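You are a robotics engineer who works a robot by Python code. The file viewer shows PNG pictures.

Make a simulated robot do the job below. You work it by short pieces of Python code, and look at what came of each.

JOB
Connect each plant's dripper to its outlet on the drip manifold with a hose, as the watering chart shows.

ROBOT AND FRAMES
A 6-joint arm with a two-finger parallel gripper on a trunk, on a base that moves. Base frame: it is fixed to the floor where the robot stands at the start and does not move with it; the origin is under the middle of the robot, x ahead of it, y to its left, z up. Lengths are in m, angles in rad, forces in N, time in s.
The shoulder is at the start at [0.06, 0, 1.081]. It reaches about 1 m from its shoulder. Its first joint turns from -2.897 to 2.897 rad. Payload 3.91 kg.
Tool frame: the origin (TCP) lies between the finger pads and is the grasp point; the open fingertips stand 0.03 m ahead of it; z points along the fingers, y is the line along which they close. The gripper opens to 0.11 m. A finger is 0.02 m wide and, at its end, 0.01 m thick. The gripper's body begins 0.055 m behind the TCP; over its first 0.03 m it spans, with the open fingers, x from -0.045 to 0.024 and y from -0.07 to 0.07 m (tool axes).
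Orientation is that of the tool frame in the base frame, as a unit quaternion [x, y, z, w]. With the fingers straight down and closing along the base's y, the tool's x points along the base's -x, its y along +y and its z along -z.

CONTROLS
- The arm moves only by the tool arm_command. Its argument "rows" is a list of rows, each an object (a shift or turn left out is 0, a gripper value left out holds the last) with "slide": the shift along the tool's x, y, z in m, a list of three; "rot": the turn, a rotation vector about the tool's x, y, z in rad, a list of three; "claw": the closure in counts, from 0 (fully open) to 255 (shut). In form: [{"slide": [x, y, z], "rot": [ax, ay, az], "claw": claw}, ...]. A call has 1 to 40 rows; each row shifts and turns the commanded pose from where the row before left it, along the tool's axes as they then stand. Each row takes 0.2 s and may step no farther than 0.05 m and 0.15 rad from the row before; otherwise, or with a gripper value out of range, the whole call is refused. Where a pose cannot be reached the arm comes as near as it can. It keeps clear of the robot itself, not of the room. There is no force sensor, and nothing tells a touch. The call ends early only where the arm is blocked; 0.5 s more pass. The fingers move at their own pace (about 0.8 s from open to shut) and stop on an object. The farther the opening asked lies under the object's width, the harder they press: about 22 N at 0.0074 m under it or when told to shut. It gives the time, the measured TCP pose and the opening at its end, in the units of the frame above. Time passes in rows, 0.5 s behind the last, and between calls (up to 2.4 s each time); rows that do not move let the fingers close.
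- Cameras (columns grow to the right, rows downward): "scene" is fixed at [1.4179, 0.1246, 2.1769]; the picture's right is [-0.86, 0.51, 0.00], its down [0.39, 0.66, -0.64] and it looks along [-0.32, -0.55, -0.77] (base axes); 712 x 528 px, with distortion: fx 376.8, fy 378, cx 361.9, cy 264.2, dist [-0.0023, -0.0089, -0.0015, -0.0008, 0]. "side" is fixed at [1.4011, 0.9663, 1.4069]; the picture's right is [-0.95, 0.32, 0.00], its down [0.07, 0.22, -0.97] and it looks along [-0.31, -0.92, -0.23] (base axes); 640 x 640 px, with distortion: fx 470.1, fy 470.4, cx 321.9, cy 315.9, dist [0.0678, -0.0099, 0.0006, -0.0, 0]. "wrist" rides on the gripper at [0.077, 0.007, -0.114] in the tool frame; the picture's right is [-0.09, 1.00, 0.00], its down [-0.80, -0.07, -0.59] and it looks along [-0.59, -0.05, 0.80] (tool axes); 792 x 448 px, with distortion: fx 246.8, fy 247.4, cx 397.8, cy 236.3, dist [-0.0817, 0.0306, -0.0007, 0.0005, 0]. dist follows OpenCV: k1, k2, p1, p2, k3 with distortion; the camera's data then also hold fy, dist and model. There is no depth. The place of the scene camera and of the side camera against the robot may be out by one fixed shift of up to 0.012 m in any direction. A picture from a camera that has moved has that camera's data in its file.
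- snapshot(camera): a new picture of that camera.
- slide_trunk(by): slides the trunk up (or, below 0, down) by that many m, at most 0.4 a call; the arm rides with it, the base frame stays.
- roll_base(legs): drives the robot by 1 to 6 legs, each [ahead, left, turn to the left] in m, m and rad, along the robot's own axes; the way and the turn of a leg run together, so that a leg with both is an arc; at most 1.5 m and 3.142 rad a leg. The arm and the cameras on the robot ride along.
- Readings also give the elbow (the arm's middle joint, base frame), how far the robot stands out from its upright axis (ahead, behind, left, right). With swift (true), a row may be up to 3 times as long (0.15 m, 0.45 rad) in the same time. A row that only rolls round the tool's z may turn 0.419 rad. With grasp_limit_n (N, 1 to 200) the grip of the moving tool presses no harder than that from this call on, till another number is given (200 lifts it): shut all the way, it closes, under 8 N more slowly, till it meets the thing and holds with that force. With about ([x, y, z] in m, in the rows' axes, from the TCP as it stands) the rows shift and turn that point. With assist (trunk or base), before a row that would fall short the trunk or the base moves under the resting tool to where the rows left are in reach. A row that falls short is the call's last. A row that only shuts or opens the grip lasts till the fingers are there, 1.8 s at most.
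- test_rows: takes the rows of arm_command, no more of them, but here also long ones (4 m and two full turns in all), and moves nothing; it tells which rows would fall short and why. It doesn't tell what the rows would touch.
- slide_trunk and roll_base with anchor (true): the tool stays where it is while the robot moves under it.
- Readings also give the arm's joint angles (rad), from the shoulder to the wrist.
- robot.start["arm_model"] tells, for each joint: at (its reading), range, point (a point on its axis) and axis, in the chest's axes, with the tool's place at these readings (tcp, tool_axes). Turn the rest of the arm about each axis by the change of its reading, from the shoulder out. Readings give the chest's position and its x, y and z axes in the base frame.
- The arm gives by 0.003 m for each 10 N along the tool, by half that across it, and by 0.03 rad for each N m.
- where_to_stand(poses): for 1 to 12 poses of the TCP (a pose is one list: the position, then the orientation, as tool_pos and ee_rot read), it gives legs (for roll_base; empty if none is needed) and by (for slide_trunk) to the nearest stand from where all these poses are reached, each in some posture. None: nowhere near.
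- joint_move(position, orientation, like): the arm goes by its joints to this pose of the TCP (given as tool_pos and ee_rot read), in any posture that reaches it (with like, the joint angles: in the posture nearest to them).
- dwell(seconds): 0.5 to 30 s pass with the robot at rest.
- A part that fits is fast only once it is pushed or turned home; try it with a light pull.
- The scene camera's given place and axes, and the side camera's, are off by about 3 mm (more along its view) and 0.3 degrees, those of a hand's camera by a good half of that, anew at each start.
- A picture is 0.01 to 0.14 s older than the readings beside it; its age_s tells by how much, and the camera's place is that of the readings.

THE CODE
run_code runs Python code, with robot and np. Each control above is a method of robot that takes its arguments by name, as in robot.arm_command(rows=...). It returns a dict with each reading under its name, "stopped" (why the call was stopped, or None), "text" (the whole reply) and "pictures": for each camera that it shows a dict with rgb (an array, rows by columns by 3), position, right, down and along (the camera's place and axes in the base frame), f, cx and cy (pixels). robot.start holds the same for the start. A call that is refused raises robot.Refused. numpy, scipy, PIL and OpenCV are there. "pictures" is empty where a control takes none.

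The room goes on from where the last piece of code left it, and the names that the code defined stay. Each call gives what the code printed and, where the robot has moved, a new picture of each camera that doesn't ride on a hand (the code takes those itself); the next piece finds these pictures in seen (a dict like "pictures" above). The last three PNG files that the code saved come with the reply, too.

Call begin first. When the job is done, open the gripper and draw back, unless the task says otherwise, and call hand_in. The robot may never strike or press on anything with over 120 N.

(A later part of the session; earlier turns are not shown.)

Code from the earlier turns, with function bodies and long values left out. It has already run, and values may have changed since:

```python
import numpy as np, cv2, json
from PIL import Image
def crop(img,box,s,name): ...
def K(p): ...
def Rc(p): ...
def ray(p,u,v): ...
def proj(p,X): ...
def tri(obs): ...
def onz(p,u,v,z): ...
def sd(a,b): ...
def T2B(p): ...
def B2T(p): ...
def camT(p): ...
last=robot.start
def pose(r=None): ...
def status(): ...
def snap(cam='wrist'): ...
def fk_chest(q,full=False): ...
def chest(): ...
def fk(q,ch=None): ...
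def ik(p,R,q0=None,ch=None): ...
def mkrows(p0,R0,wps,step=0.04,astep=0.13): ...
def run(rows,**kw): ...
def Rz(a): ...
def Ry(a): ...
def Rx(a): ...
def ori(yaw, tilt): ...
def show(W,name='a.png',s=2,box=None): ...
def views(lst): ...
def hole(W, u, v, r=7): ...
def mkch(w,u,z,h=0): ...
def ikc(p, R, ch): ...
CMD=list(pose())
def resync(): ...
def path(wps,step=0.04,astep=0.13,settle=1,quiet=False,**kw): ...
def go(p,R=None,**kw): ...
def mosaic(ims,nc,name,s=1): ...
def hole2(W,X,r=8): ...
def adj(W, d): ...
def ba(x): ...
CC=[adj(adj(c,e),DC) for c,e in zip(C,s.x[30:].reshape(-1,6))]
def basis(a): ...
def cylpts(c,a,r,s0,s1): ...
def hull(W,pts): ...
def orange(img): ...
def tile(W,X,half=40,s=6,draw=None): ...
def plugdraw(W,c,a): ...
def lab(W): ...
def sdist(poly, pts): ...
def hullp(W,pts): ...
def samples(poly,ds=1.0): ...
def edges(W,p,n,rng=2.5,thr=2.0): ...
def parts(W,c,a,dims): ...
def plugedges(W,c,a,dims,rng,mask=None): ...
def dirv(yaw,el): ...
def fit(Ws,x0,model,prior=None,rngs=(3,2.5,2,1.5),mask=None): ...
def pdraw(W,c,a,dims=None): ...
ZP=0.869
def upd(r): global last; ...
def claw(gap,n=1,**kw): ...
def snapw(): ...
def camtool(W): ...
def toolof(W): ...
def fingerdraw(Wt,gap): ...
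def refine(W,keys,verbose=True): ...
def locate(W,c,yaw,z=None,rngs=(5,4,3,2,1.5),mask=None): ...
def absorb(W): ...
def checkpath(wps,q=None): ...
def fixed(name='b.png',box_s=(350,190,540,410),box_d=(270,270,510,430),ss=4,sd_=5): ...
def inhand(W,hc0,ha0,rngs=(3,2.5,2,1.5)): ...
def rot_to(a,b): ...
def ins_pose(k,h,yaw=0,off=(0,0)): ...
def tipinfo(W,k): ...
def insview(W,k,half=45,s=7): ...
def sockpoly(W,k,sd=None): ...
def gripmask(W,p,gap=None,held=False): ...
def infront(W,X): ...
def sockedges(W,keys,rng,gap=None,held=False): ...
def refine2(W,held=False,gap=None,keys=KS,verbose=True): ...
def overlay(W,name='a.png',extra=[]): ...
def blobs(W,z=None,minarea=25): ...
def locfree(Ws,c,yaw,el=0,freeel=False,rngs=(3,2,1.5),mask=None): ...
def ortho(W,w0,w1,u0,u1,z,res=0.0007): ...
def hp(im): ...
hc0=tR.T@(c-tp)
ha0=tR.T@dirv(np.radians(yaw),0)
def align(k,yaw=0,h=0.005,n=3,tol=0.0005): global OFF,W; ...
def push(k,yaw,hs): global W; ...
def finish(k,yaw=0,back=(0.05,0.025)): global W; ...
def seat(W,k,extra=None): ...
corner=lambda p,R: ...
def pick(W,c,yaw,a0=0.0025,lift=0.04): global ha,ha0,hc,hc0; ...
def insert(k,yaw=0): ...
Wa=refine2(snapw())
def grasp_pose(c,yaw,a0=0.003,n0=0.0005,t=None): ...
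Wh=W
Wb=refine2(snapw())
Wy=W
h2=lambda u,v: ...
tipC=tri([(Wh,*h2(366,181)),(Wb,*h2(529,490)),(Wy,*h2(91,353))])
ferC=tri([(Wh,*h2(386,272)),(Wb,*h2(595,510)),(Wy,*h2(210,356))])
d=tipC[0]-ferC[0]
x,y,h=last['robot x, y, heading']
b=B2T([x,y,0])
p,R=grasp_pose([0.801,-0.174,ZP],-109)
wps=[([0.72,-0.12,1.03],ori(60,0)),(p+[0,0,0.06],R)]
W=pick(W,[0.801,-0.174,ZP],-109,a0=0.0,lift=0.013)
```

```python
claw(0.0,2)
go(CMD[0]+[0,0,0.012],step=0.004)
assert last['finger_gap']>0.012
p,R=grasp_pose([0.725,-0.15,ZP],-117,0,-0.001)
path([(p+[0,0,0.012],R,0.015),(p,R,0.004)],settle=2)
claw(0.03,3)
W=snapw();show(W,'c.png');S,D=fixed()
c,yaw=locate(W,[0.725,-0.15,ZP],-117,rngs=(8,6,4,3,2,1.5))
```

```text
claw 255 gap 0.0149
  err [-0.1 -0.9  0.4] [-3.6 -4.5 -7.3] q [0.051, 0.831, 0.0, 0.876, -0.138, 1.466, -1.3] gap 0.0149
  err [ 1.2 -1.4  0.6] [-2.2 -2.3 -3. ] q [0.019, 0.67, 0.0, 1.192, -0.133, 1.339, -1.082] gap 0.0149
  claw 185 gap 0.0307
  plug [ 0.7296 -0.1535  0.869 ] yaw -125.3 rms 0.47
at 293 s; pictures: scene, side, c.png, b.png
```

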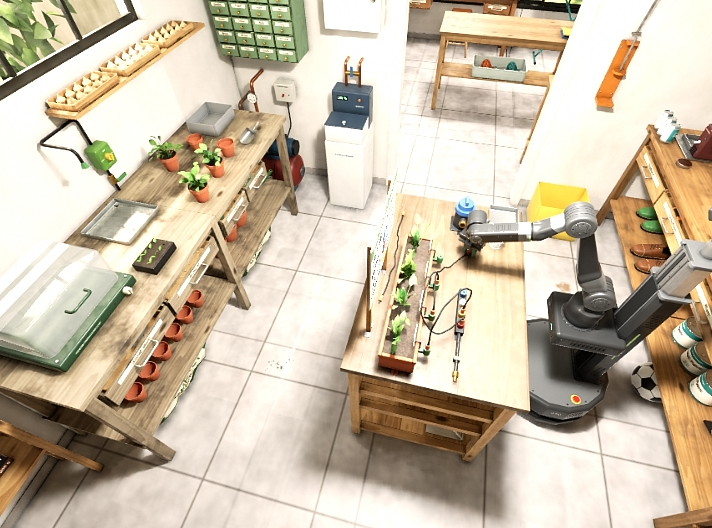

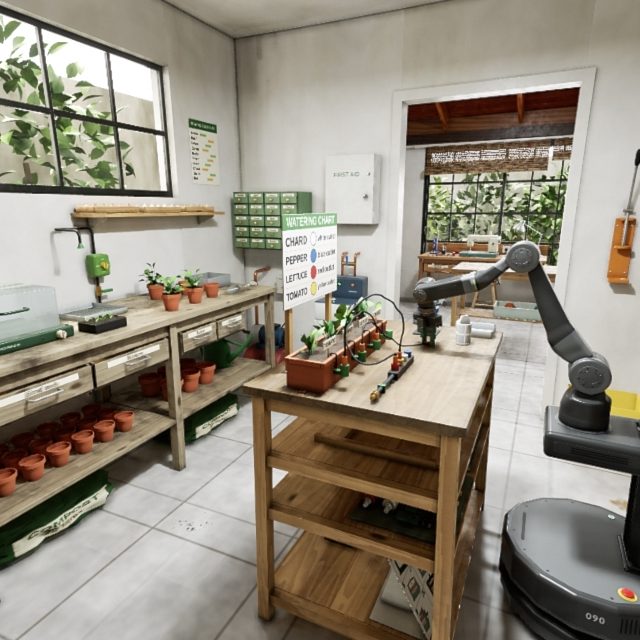

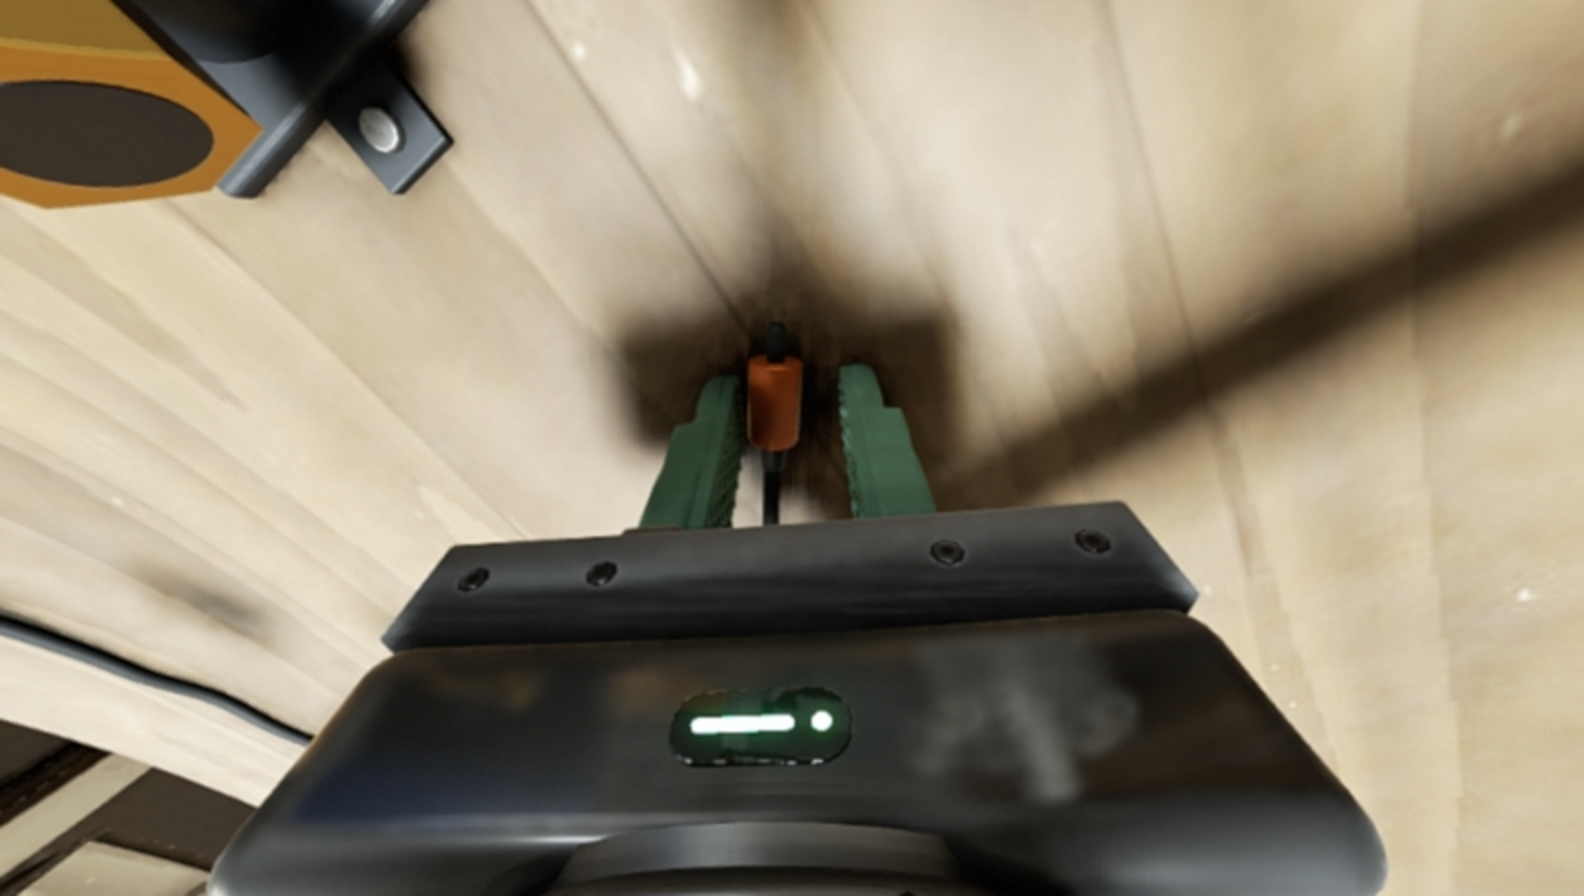

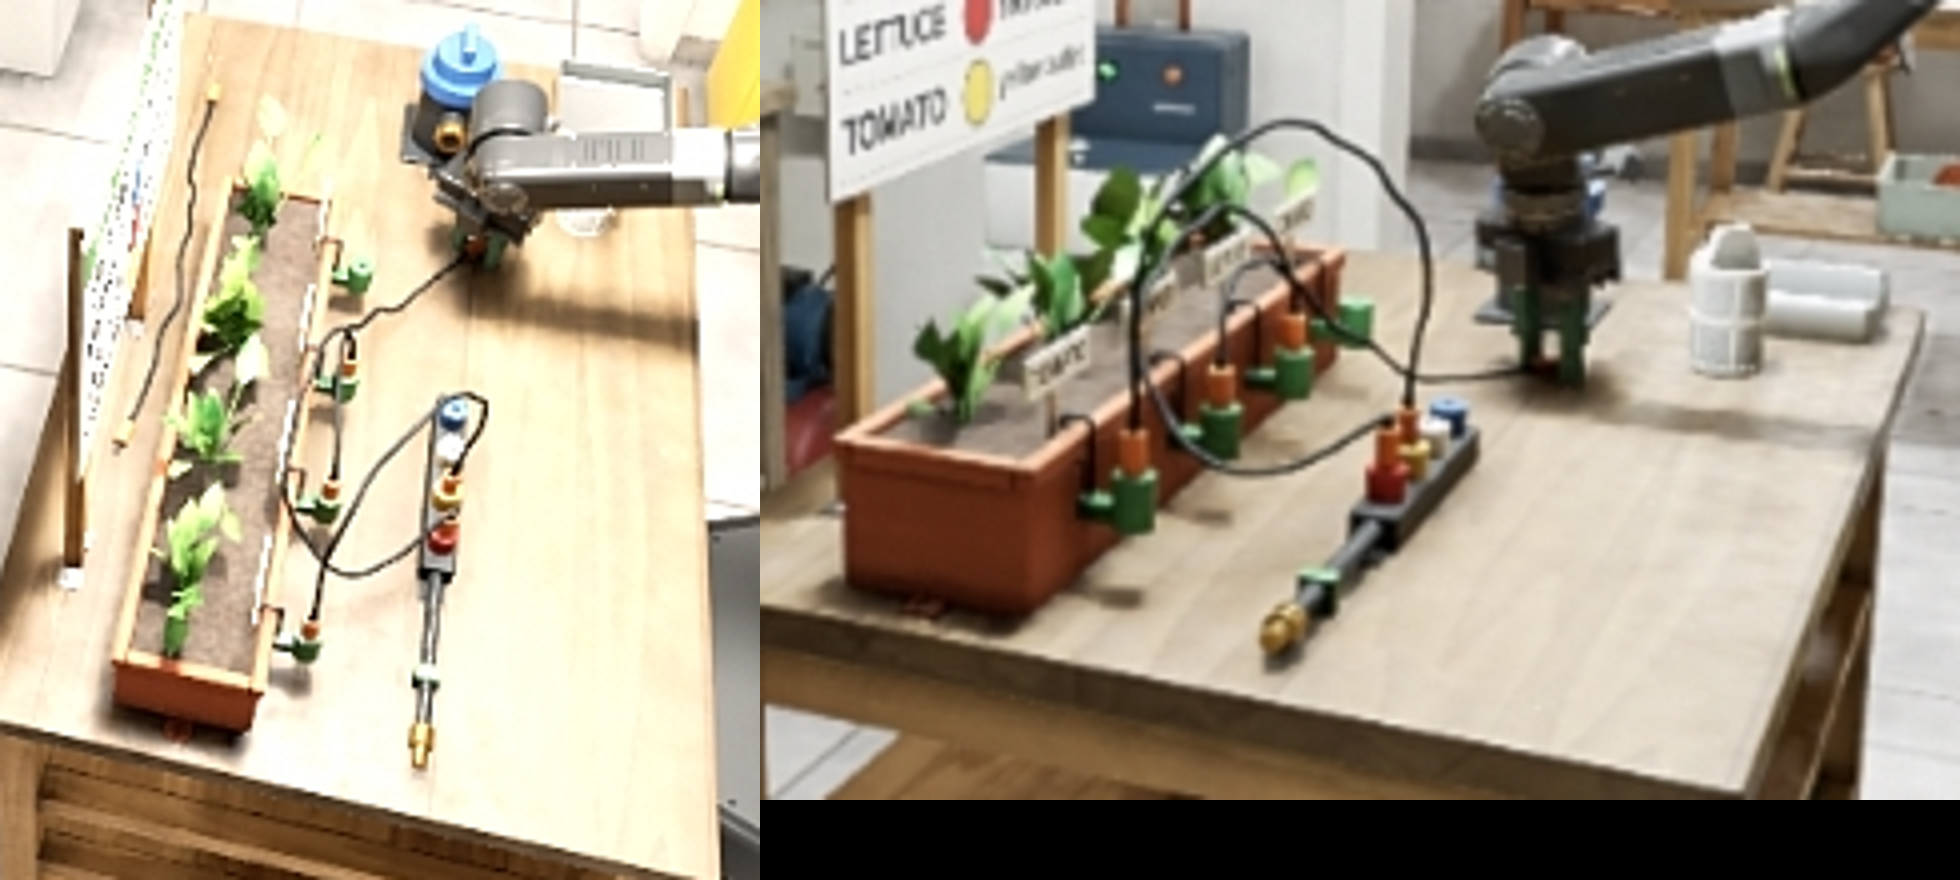

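```python
c0=np.array([0.725,-0.15,ZP])
wps=[grasp_pose(c0+[0.001,-0.001,0],y,0.004,0.0015,t) for y,t in((-117,9),(-119,20),(-121,31),(-123,42))]
checkpath(wps)
path(wps,astep=0.07,settle=3)
W=snapw();show(W,'c.png');S,D=fixed()
c,yaw=locate(W,c,yaw,rngs=(6,4,3,2,1.5));locfree([W],c,yaw)
Image.fromarray(tile(W,c,50,7,pdraw(W,c,dirv(np.radians(yaw),0)))).save('a.png')
```

```text
chk [ 0.726 -0.15   0.895] [ 0.02  0.67  0.    1.18 -0.15  1.35 -1.08] err 0.0 j6 1.34 1.35
  chk [ 0.729 -0.146  0.895] [-0.04  0.72  0.    1.15 -0.3   1.46 -0.96] err 0.0 j6 1.37 1.46
  chk [ 0.732 -0.141  0.894] [-0.09  0.79  0.    1.11 -0.43  1.58 -0.87] err 0.0 j6 1.47 1.58
  chk [ 0.735 -0.138  0.892] [-0.13  0.87  0.    1.06 -0.54  1.72 -0.81] err 0.0 j6 1.6 1.72
  err [ 0.3 -0.9  0.5] [-0.4 -4.1 -6.5] q [-0.127, 0.867, 0.0, 1.058, -0.543, 1.716, -0.801] gap 0.0307
  plug [ 0.7305 -0.1541  0.869 ] yaw -124.9 rms 0.37
  free [ 0.7301 -0.1554  0.8647] yaw -125.0 el -0.0 rms 0.23
at 295 s; pictures: scene, side, c.png, b.png, a.png
```

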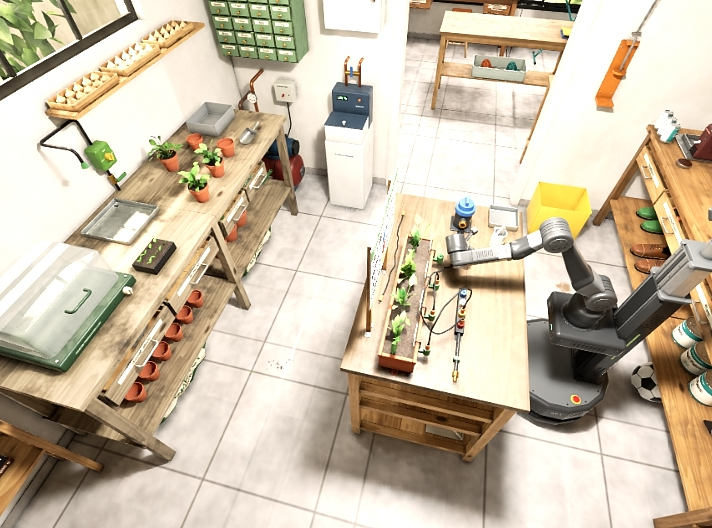

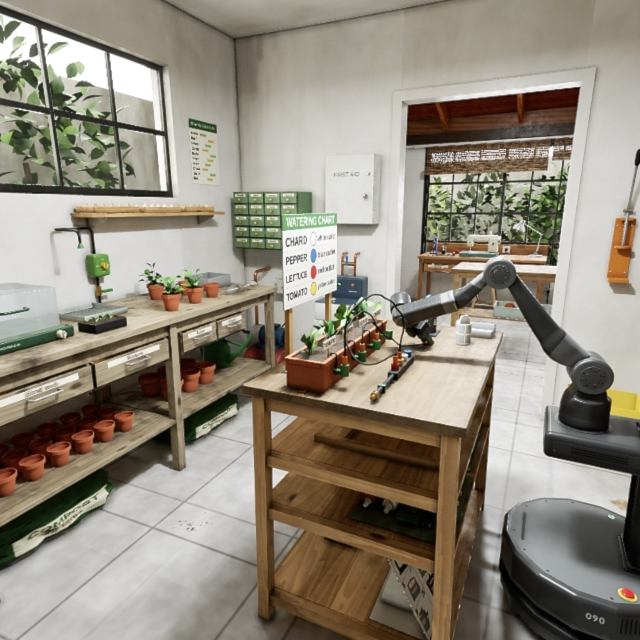

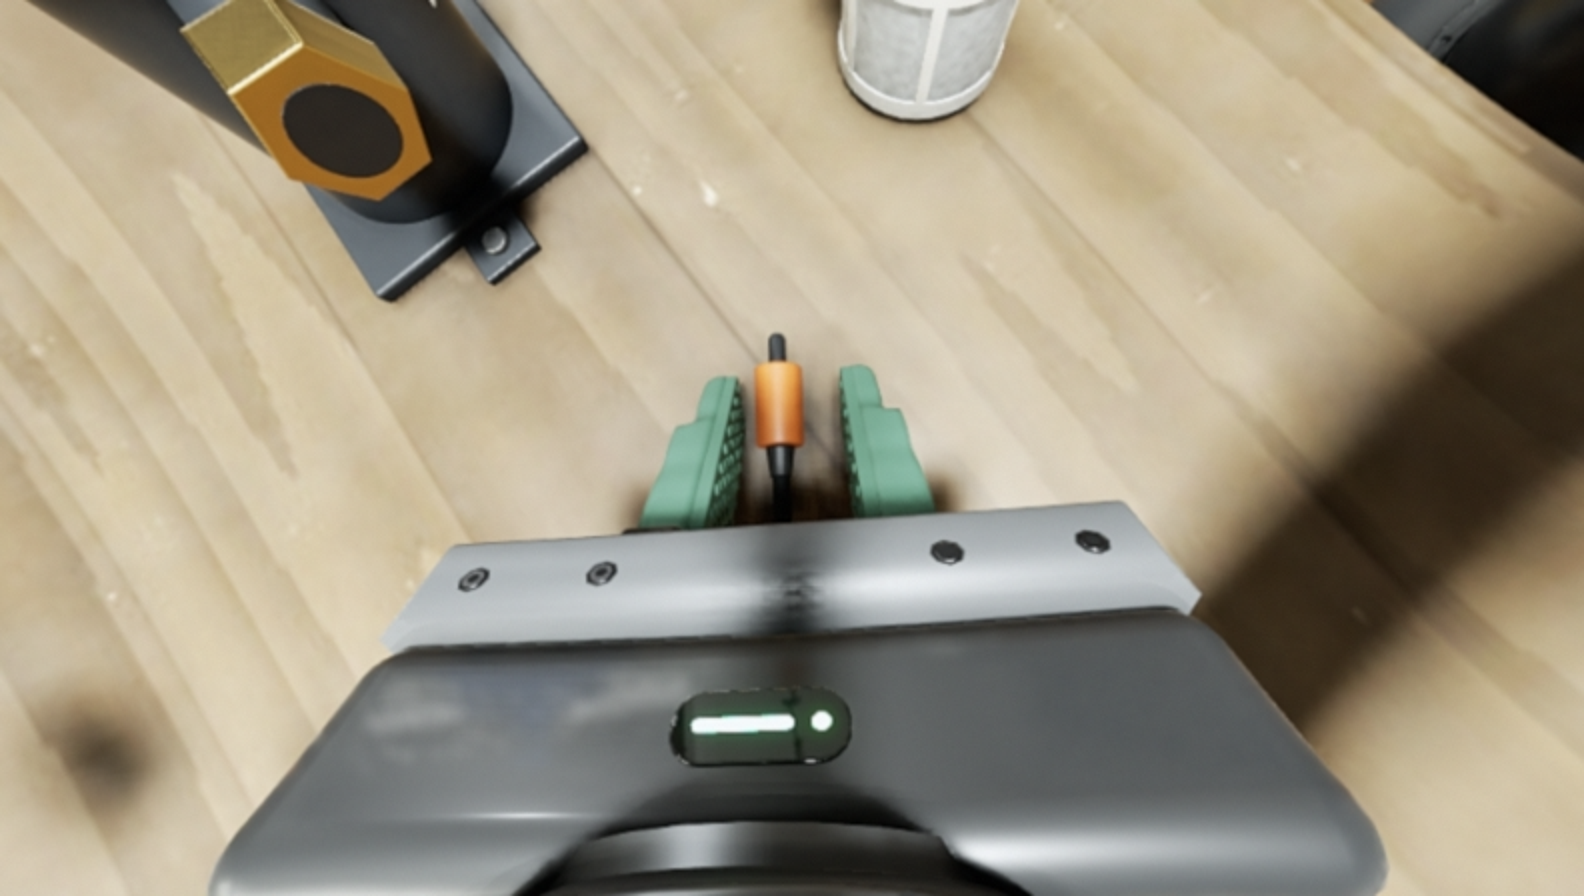

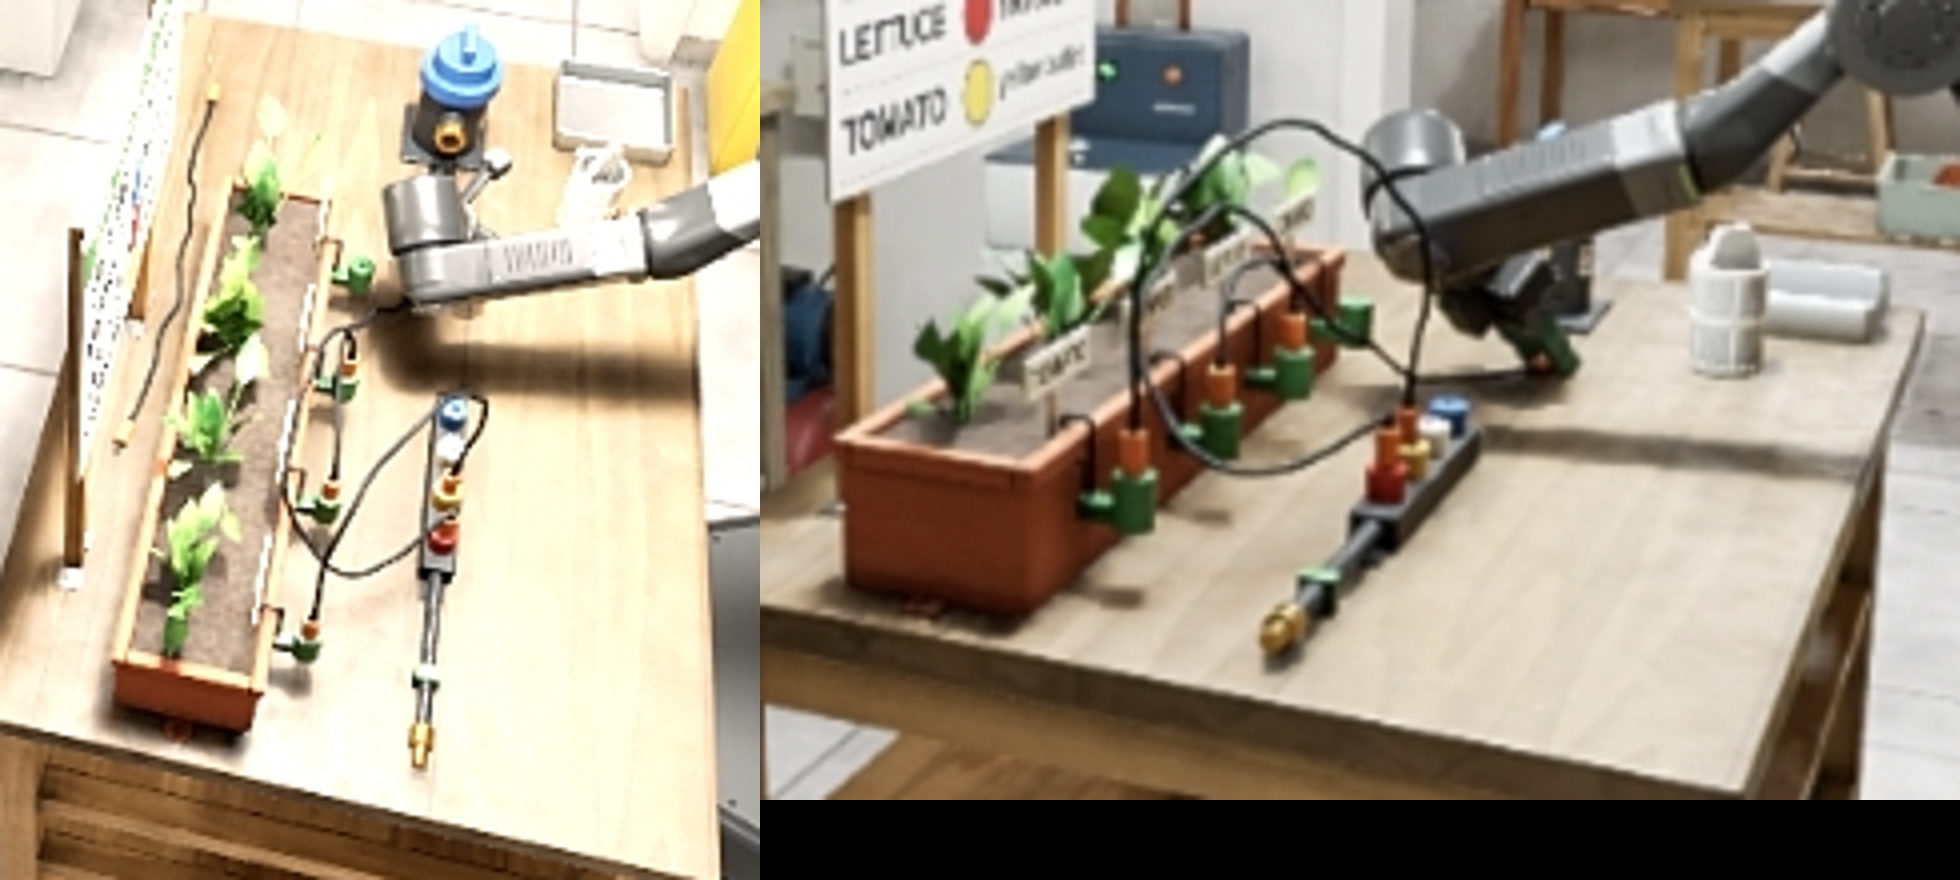

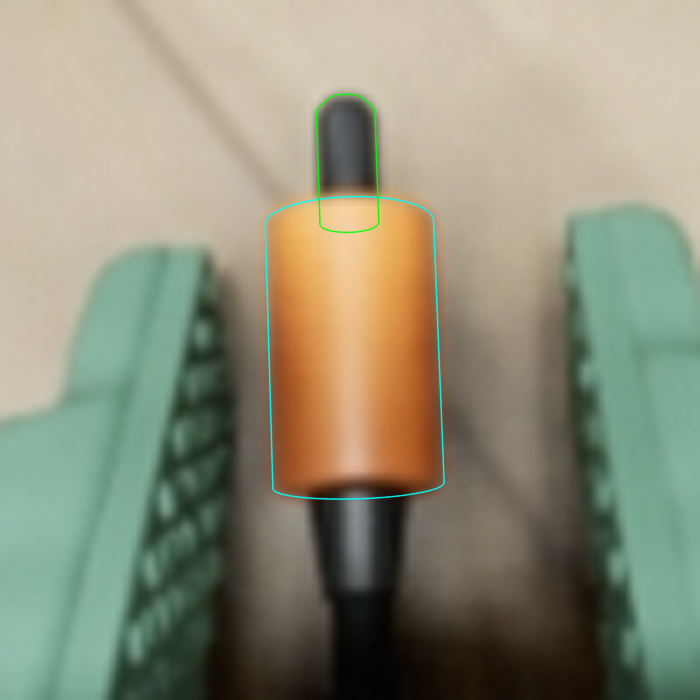

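```python
TILT=42
W=pick(W,c,yaw,a0=0.0025)
assert last['finger_gap']>0.012
p,R=ins_pose('blue',0.012)
wps=[([0.725,-0.10,0.98],ori(52,-18)),([0.715,-0.07,1.0],ori(35,15)),([0.715,-0.04,0.99],ori(10,42)),(p+[0,-0.05,0.012],R)]
checkpath(wps+[(p,R)])
path(wps,step=0.02,astep=0.1,settle=3)
W=refine2(snapw(),True);_=inhand(W,hc0,ha0);overlay(W,'c.png');S,D=fixed()
```

```text
plug [ 0.7305 -0.1541  0.869 ] yaw -124.9 rms 0.37
  err [ 0.7 -0.5  0.1] [-3.2 -2.7 -2.9] q [-0.117, 0.88, 0.0, 1.002, -0.536, 1.766, -0.808] gap 0.0307
  plug [ 0.7307 -0.1535  0.869 ] yaw -124.7 rms 0.35
  err [0.1 0.  0.6] [-4.  -0.7  2.1] q [-0.12, 0.888, 0.0, 1.03, -0.536, 1.735, -0.792] gap 0.0307
  corner 0.8601 0.8612
  plug [ 0.7304 -0.154   0.869 ] yaw -125.3 rms 0.38
  free [ 0.7298 -0.1553  0.8649] yaw -125.2 el -0.0 rms 0.21
  in hand [ 0.     -0.0007  0.0269] [0.7407 0.0104 0.6718]
  claw 255 gap 0.0146
  err [0.4 1.2 1.8] [-4.8  2.4  1.5] q [-0.12, 0.855, 0.0, 0.976, -0.545, 1.81, -0.84] gap 0.0146
  inhand [ 0.2 -0.3 27.1] shift [ 0.3  -0.29] rms 0.21
  chk [ 0.725 -0.1    0.98 ] [-0.11  0.66  0.    1.   -0.23  1.7  -0.81] err 0.0 j6 1.7 1.8
  chk [ 0.715 -0.07   1.   ] [-0.02  0.43  0.    1.21  0.15  1.28 -0.61] err 0.0 j6 1.28 1.66
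  chk [ 0.715 -0.04   0.99 ] [-0.12  0.27  0.    1.6   0.07  0.54 -0.1 ] err 0.0 j6 0.54 1.2
  chk [0.722 0.061 0.978] [-0.38  0.33  0.    1.76 -0.84  0.37  1.07] err 0.0 j6 0.37 0.5
  chk [0.722 0.111 0.966] [-0.47  0.38  0.    1.75 -0.99  0.41  1.27] err 0.0 j6 0.38 0.41
  err [ 0.1 -0.5  0.5] [-3.   5.   0.8] q [-0.375, 0.321, 0.0, 1.754, -0.806, 0.382, 1.026] gap 0.0146
  refine2 {'blue': 110, 'wh': 112, 'yel': 102, 'red': 127, 'cha': 75, 'let': 53, 'pep': 68, 'tom': 49} [-0.8 -0.5  1.1 -0.7  0.7 -0.5] med 0.26
  inhand [-0.  -0.1 26.9] shift [-0.05 -0.14] rms 0.39
at 307 s; pictures: scene, side, a.png, c.png, b.png
```

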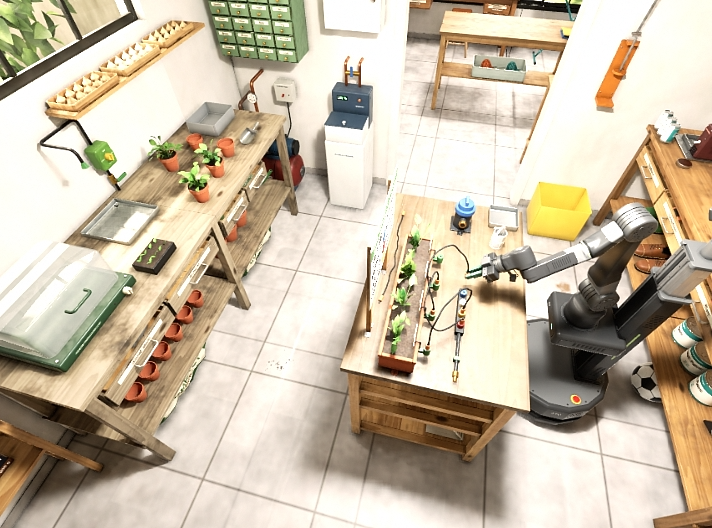

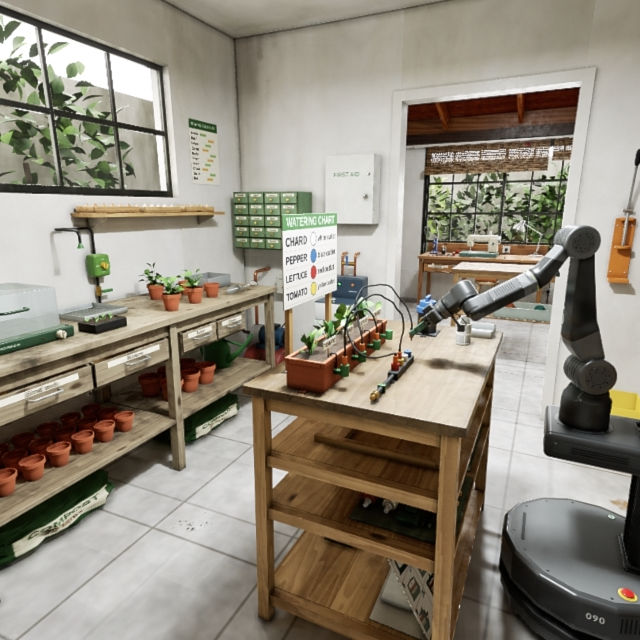

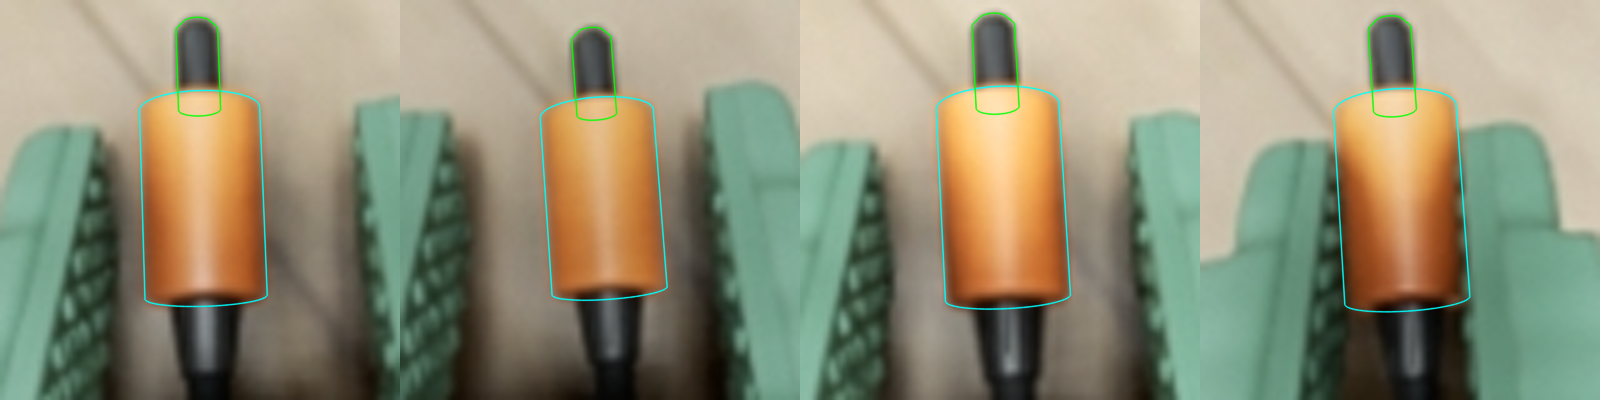

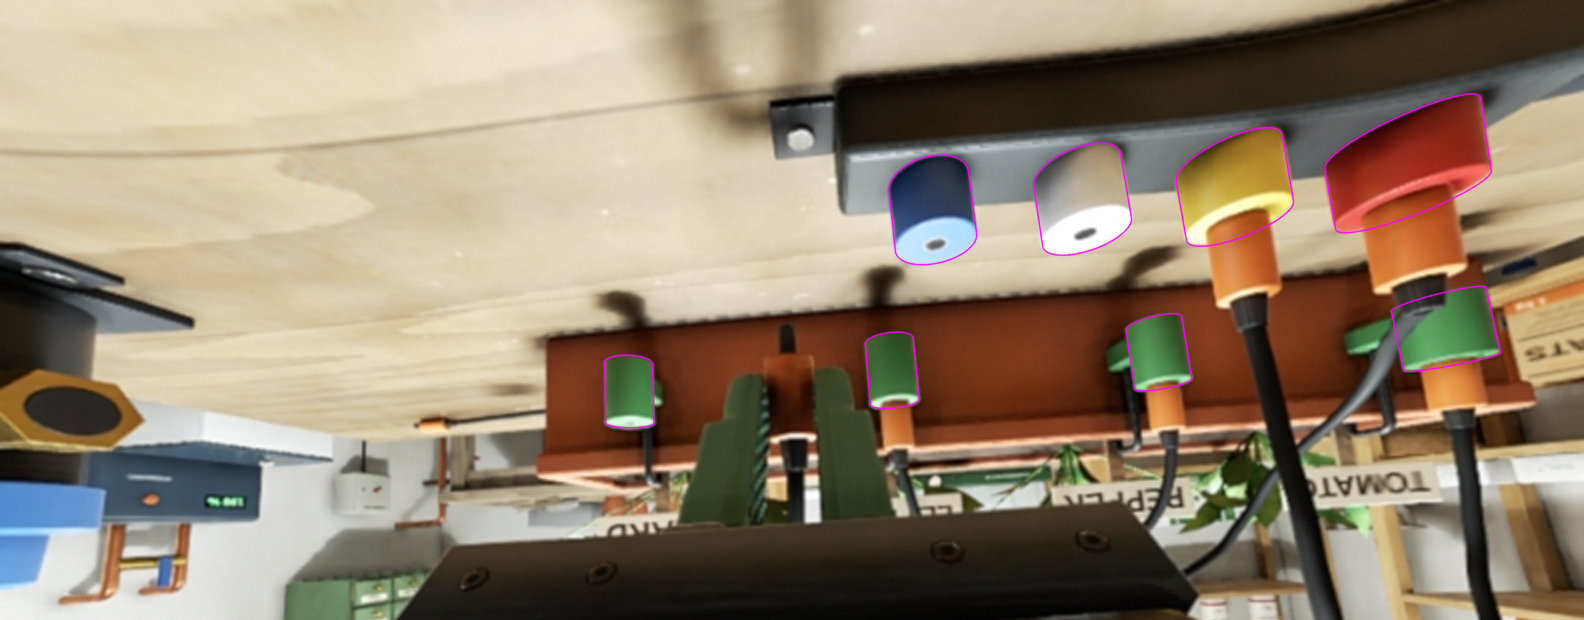

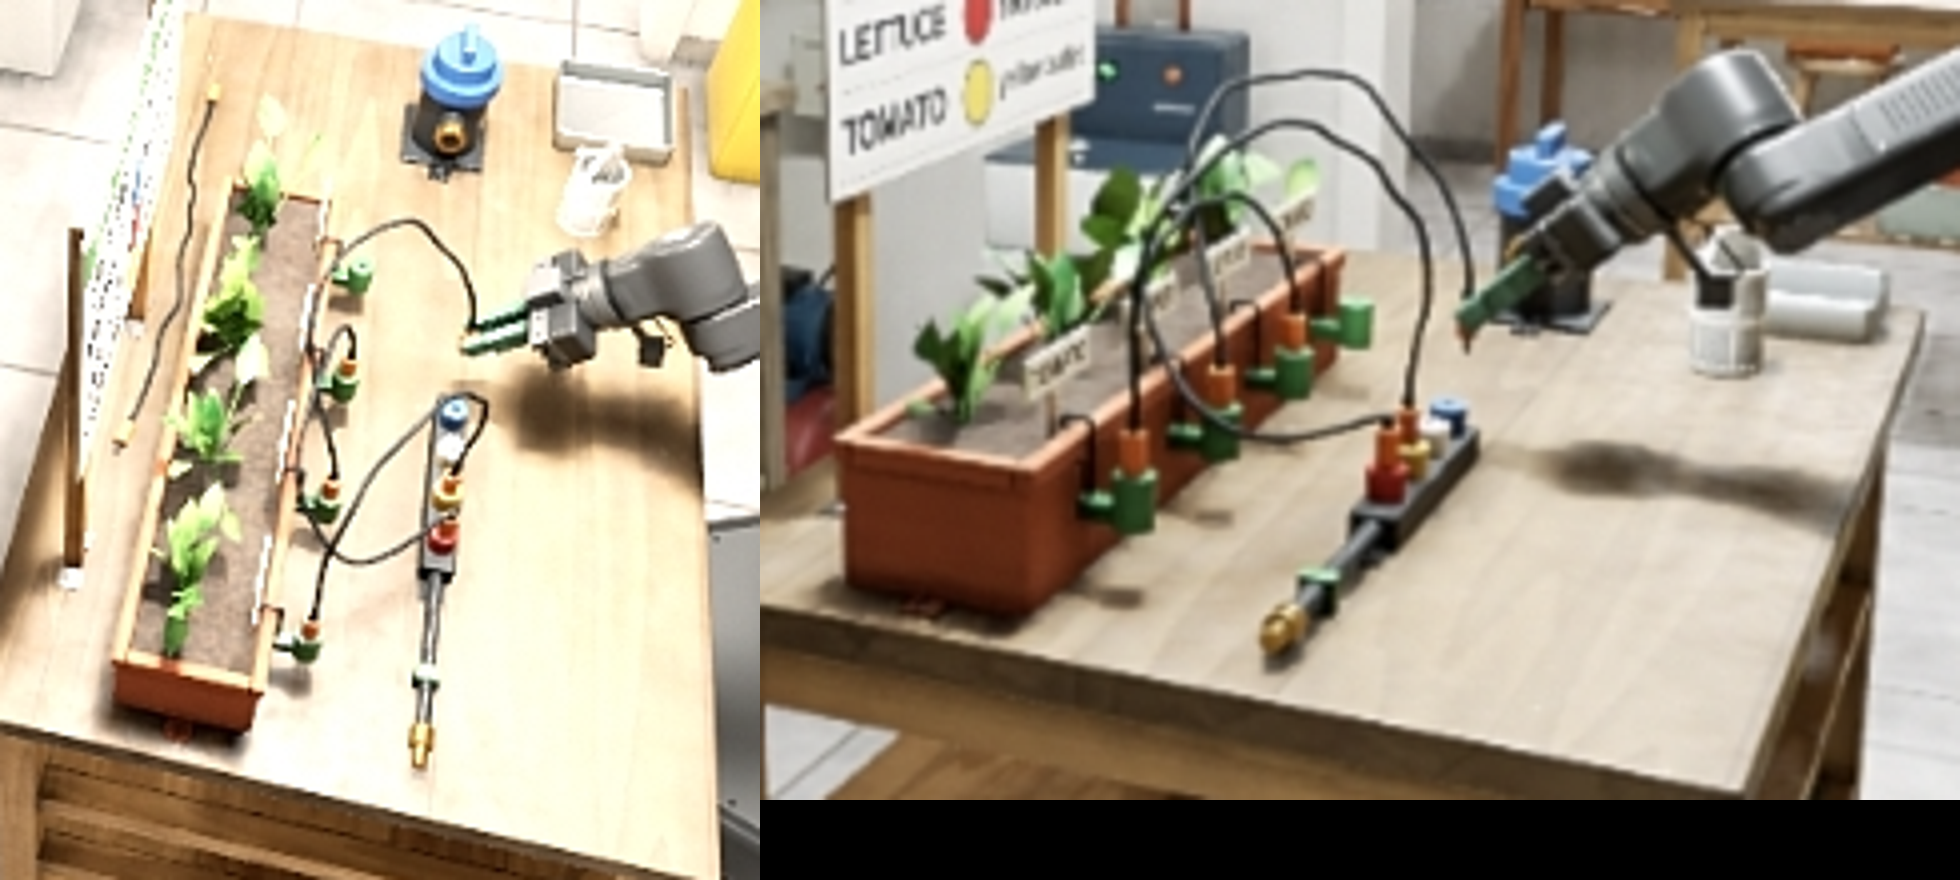

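```python
absorb(W)
p,R=ins_pose('blue',0.012)
go(p,R,step=0.012,settle=3)
W=refine2(snapw(),True);tipinfo(W,'blue');absorb(W);_=inhand(W,hc0,ha0)
t=align('blue',n=2,tol=0.0008)
Image.fromarray(insview(W,'blue')).save('a.png')
if np.linalg.norm(t[:2])<0.0011: t=insert('blue')
```

```text
err [ 1.5  0.6 -1.3] [-1.2 -2.  -2.1] q [-0.468, 0.374, 0.0, 1.751, -0.988, 0.412, 1.272] gap 0.0146
  refine2 {'blue': 107, 'wh': 110, 'yel': 93, 'red': 101, 'cha': 75, 'pep': 42, 'tom': 72} [ 0.2  0.2  0.1 -0.9  0.5  0.6] med 0.26
  tip-hole mm [ 1.36  0.32 11.16] axis [ 0.004 -0.001 -1.   ]
  inhand [ 0.3  0.3 27.2] shift [0.34 0.26] rms 0.36
  refine2 {'blue': 97, 'wh': 109, 'yel': 92, 'red': 101, 'cha': 74, 'pep': 33, 'tom': 77} [ 0.4 -1.1  0.4  0.1  1.3  0.5] med 0.27
  tip-hole mm [-0.44  0.55  4.9 ] axis [ 0.001 -0.001 -1.   ]
h -0.004 gap 0.0144  tip-hole mm [-0.49  0.08 -2.49] axis [ 0.001  0.004 -1.   ]
h -0.01 gap 0.0144  tip-hole mm [-0.48  0.03 -6.35] axis [ 0.007  0.004 -1.   ]
h -0.016 gap 0.0141  tip-hole mm [ -0.43  -0.02 -11.41] axis [ 0.009  0.005 -1.   ]
h -0.0195 gap 0.0141  tip-hole mm [ -0.44  -0.08 -11.92] axis [ 0.017  0.004 -1.   ]
at 315 s; pictures: scene, side, a.png, b.png
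```

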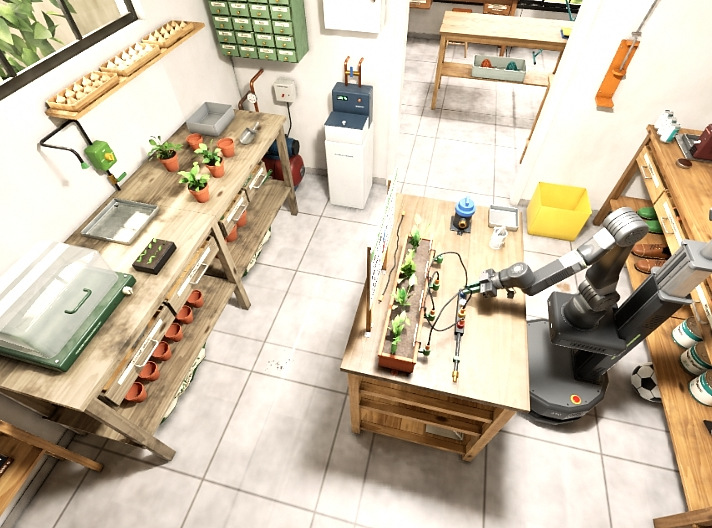

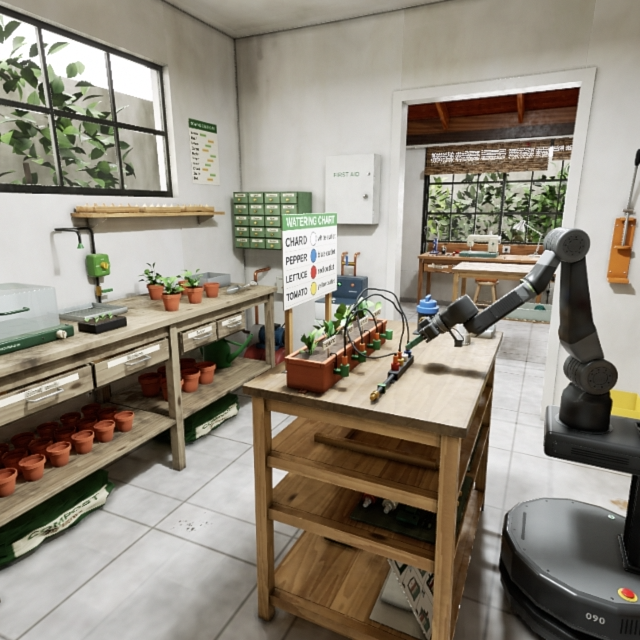

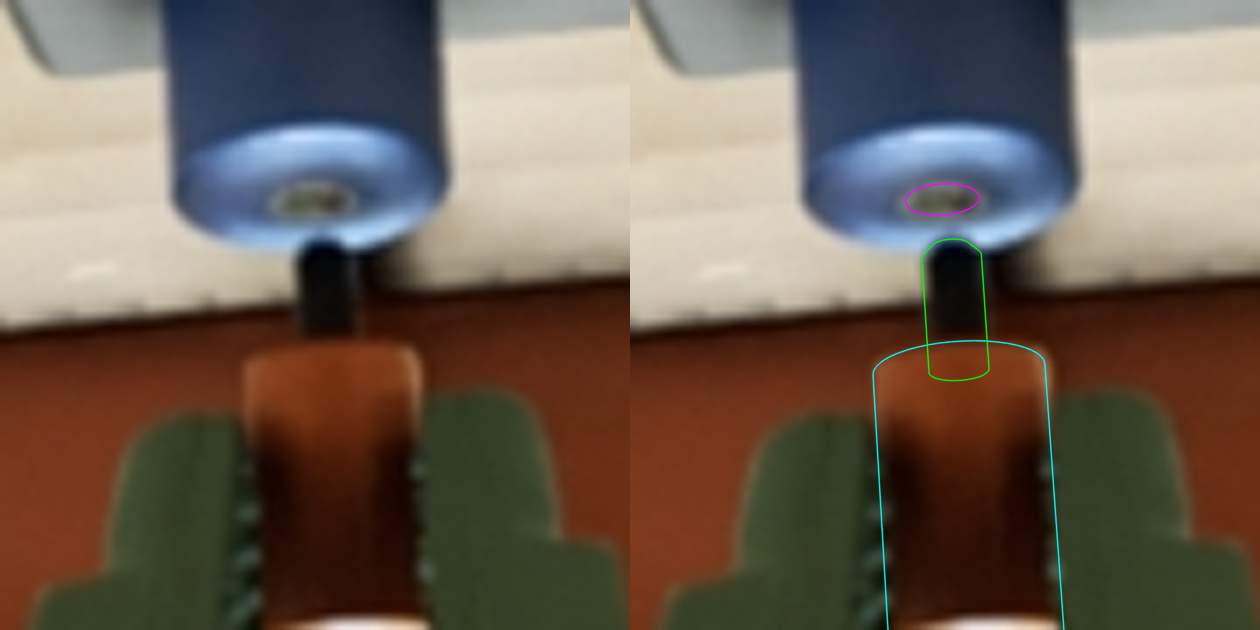

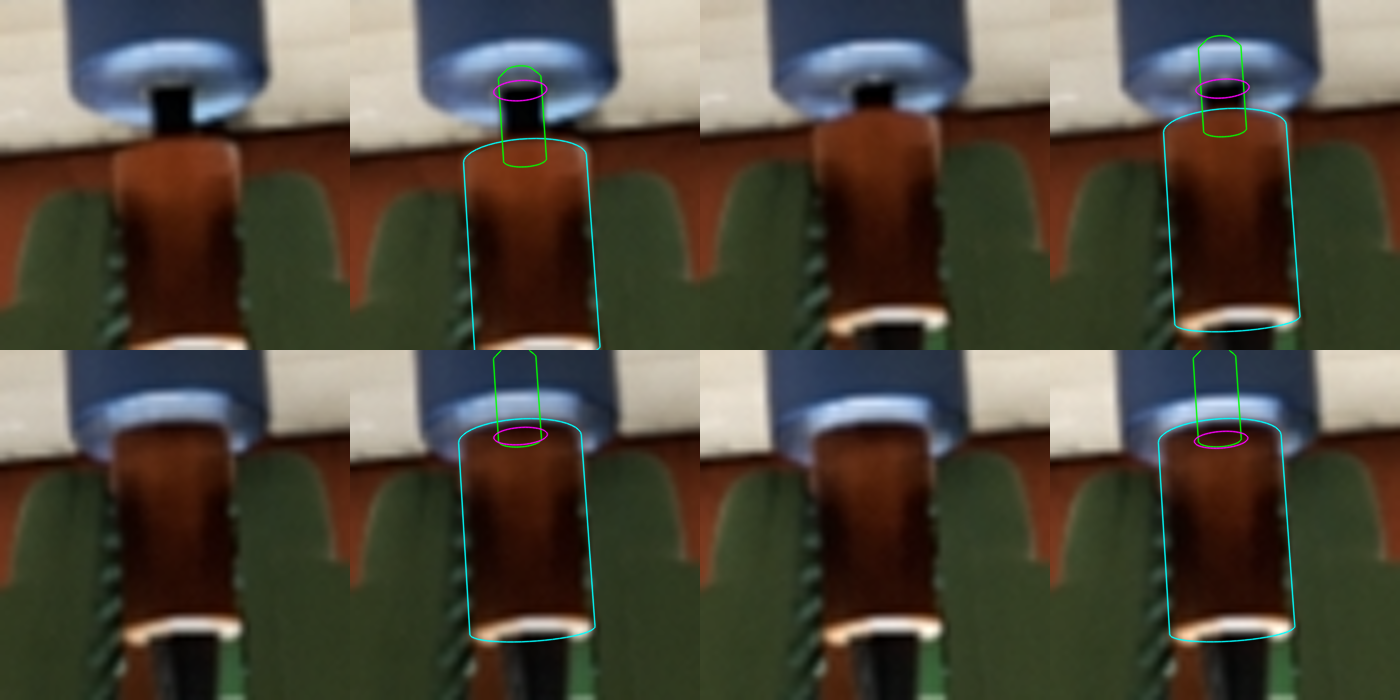

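```python
push('blue',0,[-0.021])
finish('blue',back=(0.06,0.025))
wps=[([0.60,0.02,1.08],ori(0,25))];checkpath(wps);path(wps)
upd(robot.slide_trunk(by=0.22));resync();status()
wps=[([0.50,-0.30,1.25],ori(-60,10))];checkpath(wps);path(wps,settle=2)
W=snapw();show(W,'c.png');S,D=fixed()
print(last['text'])
```

```text
h -0.021 gap 0.0142  tip-hole mm [ -0.44  -0.02 -11.95] axis [ 0.019  0.005 -1.   ]
h -0.009 gap 0.0141  tip-hole mm [ -0.79  -0.07 -11.77] axis [-0.008  0.003 -1.   ]
  claw 185 gap 0.0306
  err [-1.7  0.8  0.8] [ 3.1  0.9 -9.1] q [-0.534, 0.257, 0.0, 1.904, -1.075, 0.447, 1.419] gap 0.0306
  refine2 {'blue': 61, 'wh': 77, 'yel': 63, 'red': 67, 'cha': 61, 'let': 26, 'pep': 26, 'tom': 58} [ 0.1 -0.6  0.8  0.2  0.9 -0. ] med 0.2
  chk [0.6  0.02 1.08] [-0.38  0.06  0.    1.5  -0.17  1.17  0.42] err 0.0 j6 0.51 1.17
  err [-0.5  3.  -0.8] [ 3.   2.1 -6.4] q [-0.391, 0.058, 0.0, 1.51, -0.175, 1.173, 0.431] gap 0.0306
t 326.5 p [0.6008 0.0211 1.2984] x [-0.9072  0.0071 -0.4207] y [0.0064 1.     0.003 ] z [ 0.4207 -0.     -0.9072] gap 0.0306 q [-0.389, 0.058, 0.0, 1.511, -0.173, 1.171, 0.428] base [ 0.1212 -0.0476] -0.006 chest z 1.09
  chk [ 0.5  -0.3   1.25] [ 0.45  0.15  0.    1.49 -0.1   1.35  0.61] err 0.0 j6 1.2 1.35
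  err [-0.7  1.3 -1.5] [ 1.  -2.9 -0.2] q [0.456, 0.147, 0.0, 1.504, -0.099, 1.346, 0.606] gap 0.0306
time_s: 329.6
tool_pos: [0.1516, -0.5617, 1.2485]
ee_rot: [0.785, 0.613, -0.068, 0.055]
finger_gap: 0.0306
joint angles: [0.456, 0.147, 0.0, 1.504, -0.099, 1.346, 0.606]
elbow: [0.1019, -0.1696, 1.5246]
joints allow a turn about the tool's z of: [2.269, -3.491]
trunk travel left (down, up): [-0.506, 0.034]
robot x, y, heading: [0.054, -0.1184, -0.774]
stands out: [0.436, 0.28, 0.28, 0.292]
chest position: [0.0515, -0.1163, 1.0901]
chest axes: [[0.7186, -0.6954, -0.0002], [0.6954, 0.7186, 0.0005], [-0.0002, -0.0005, 1.0]]
at 330 s; pictures: scene, side, a.png, c.png, b.png
```

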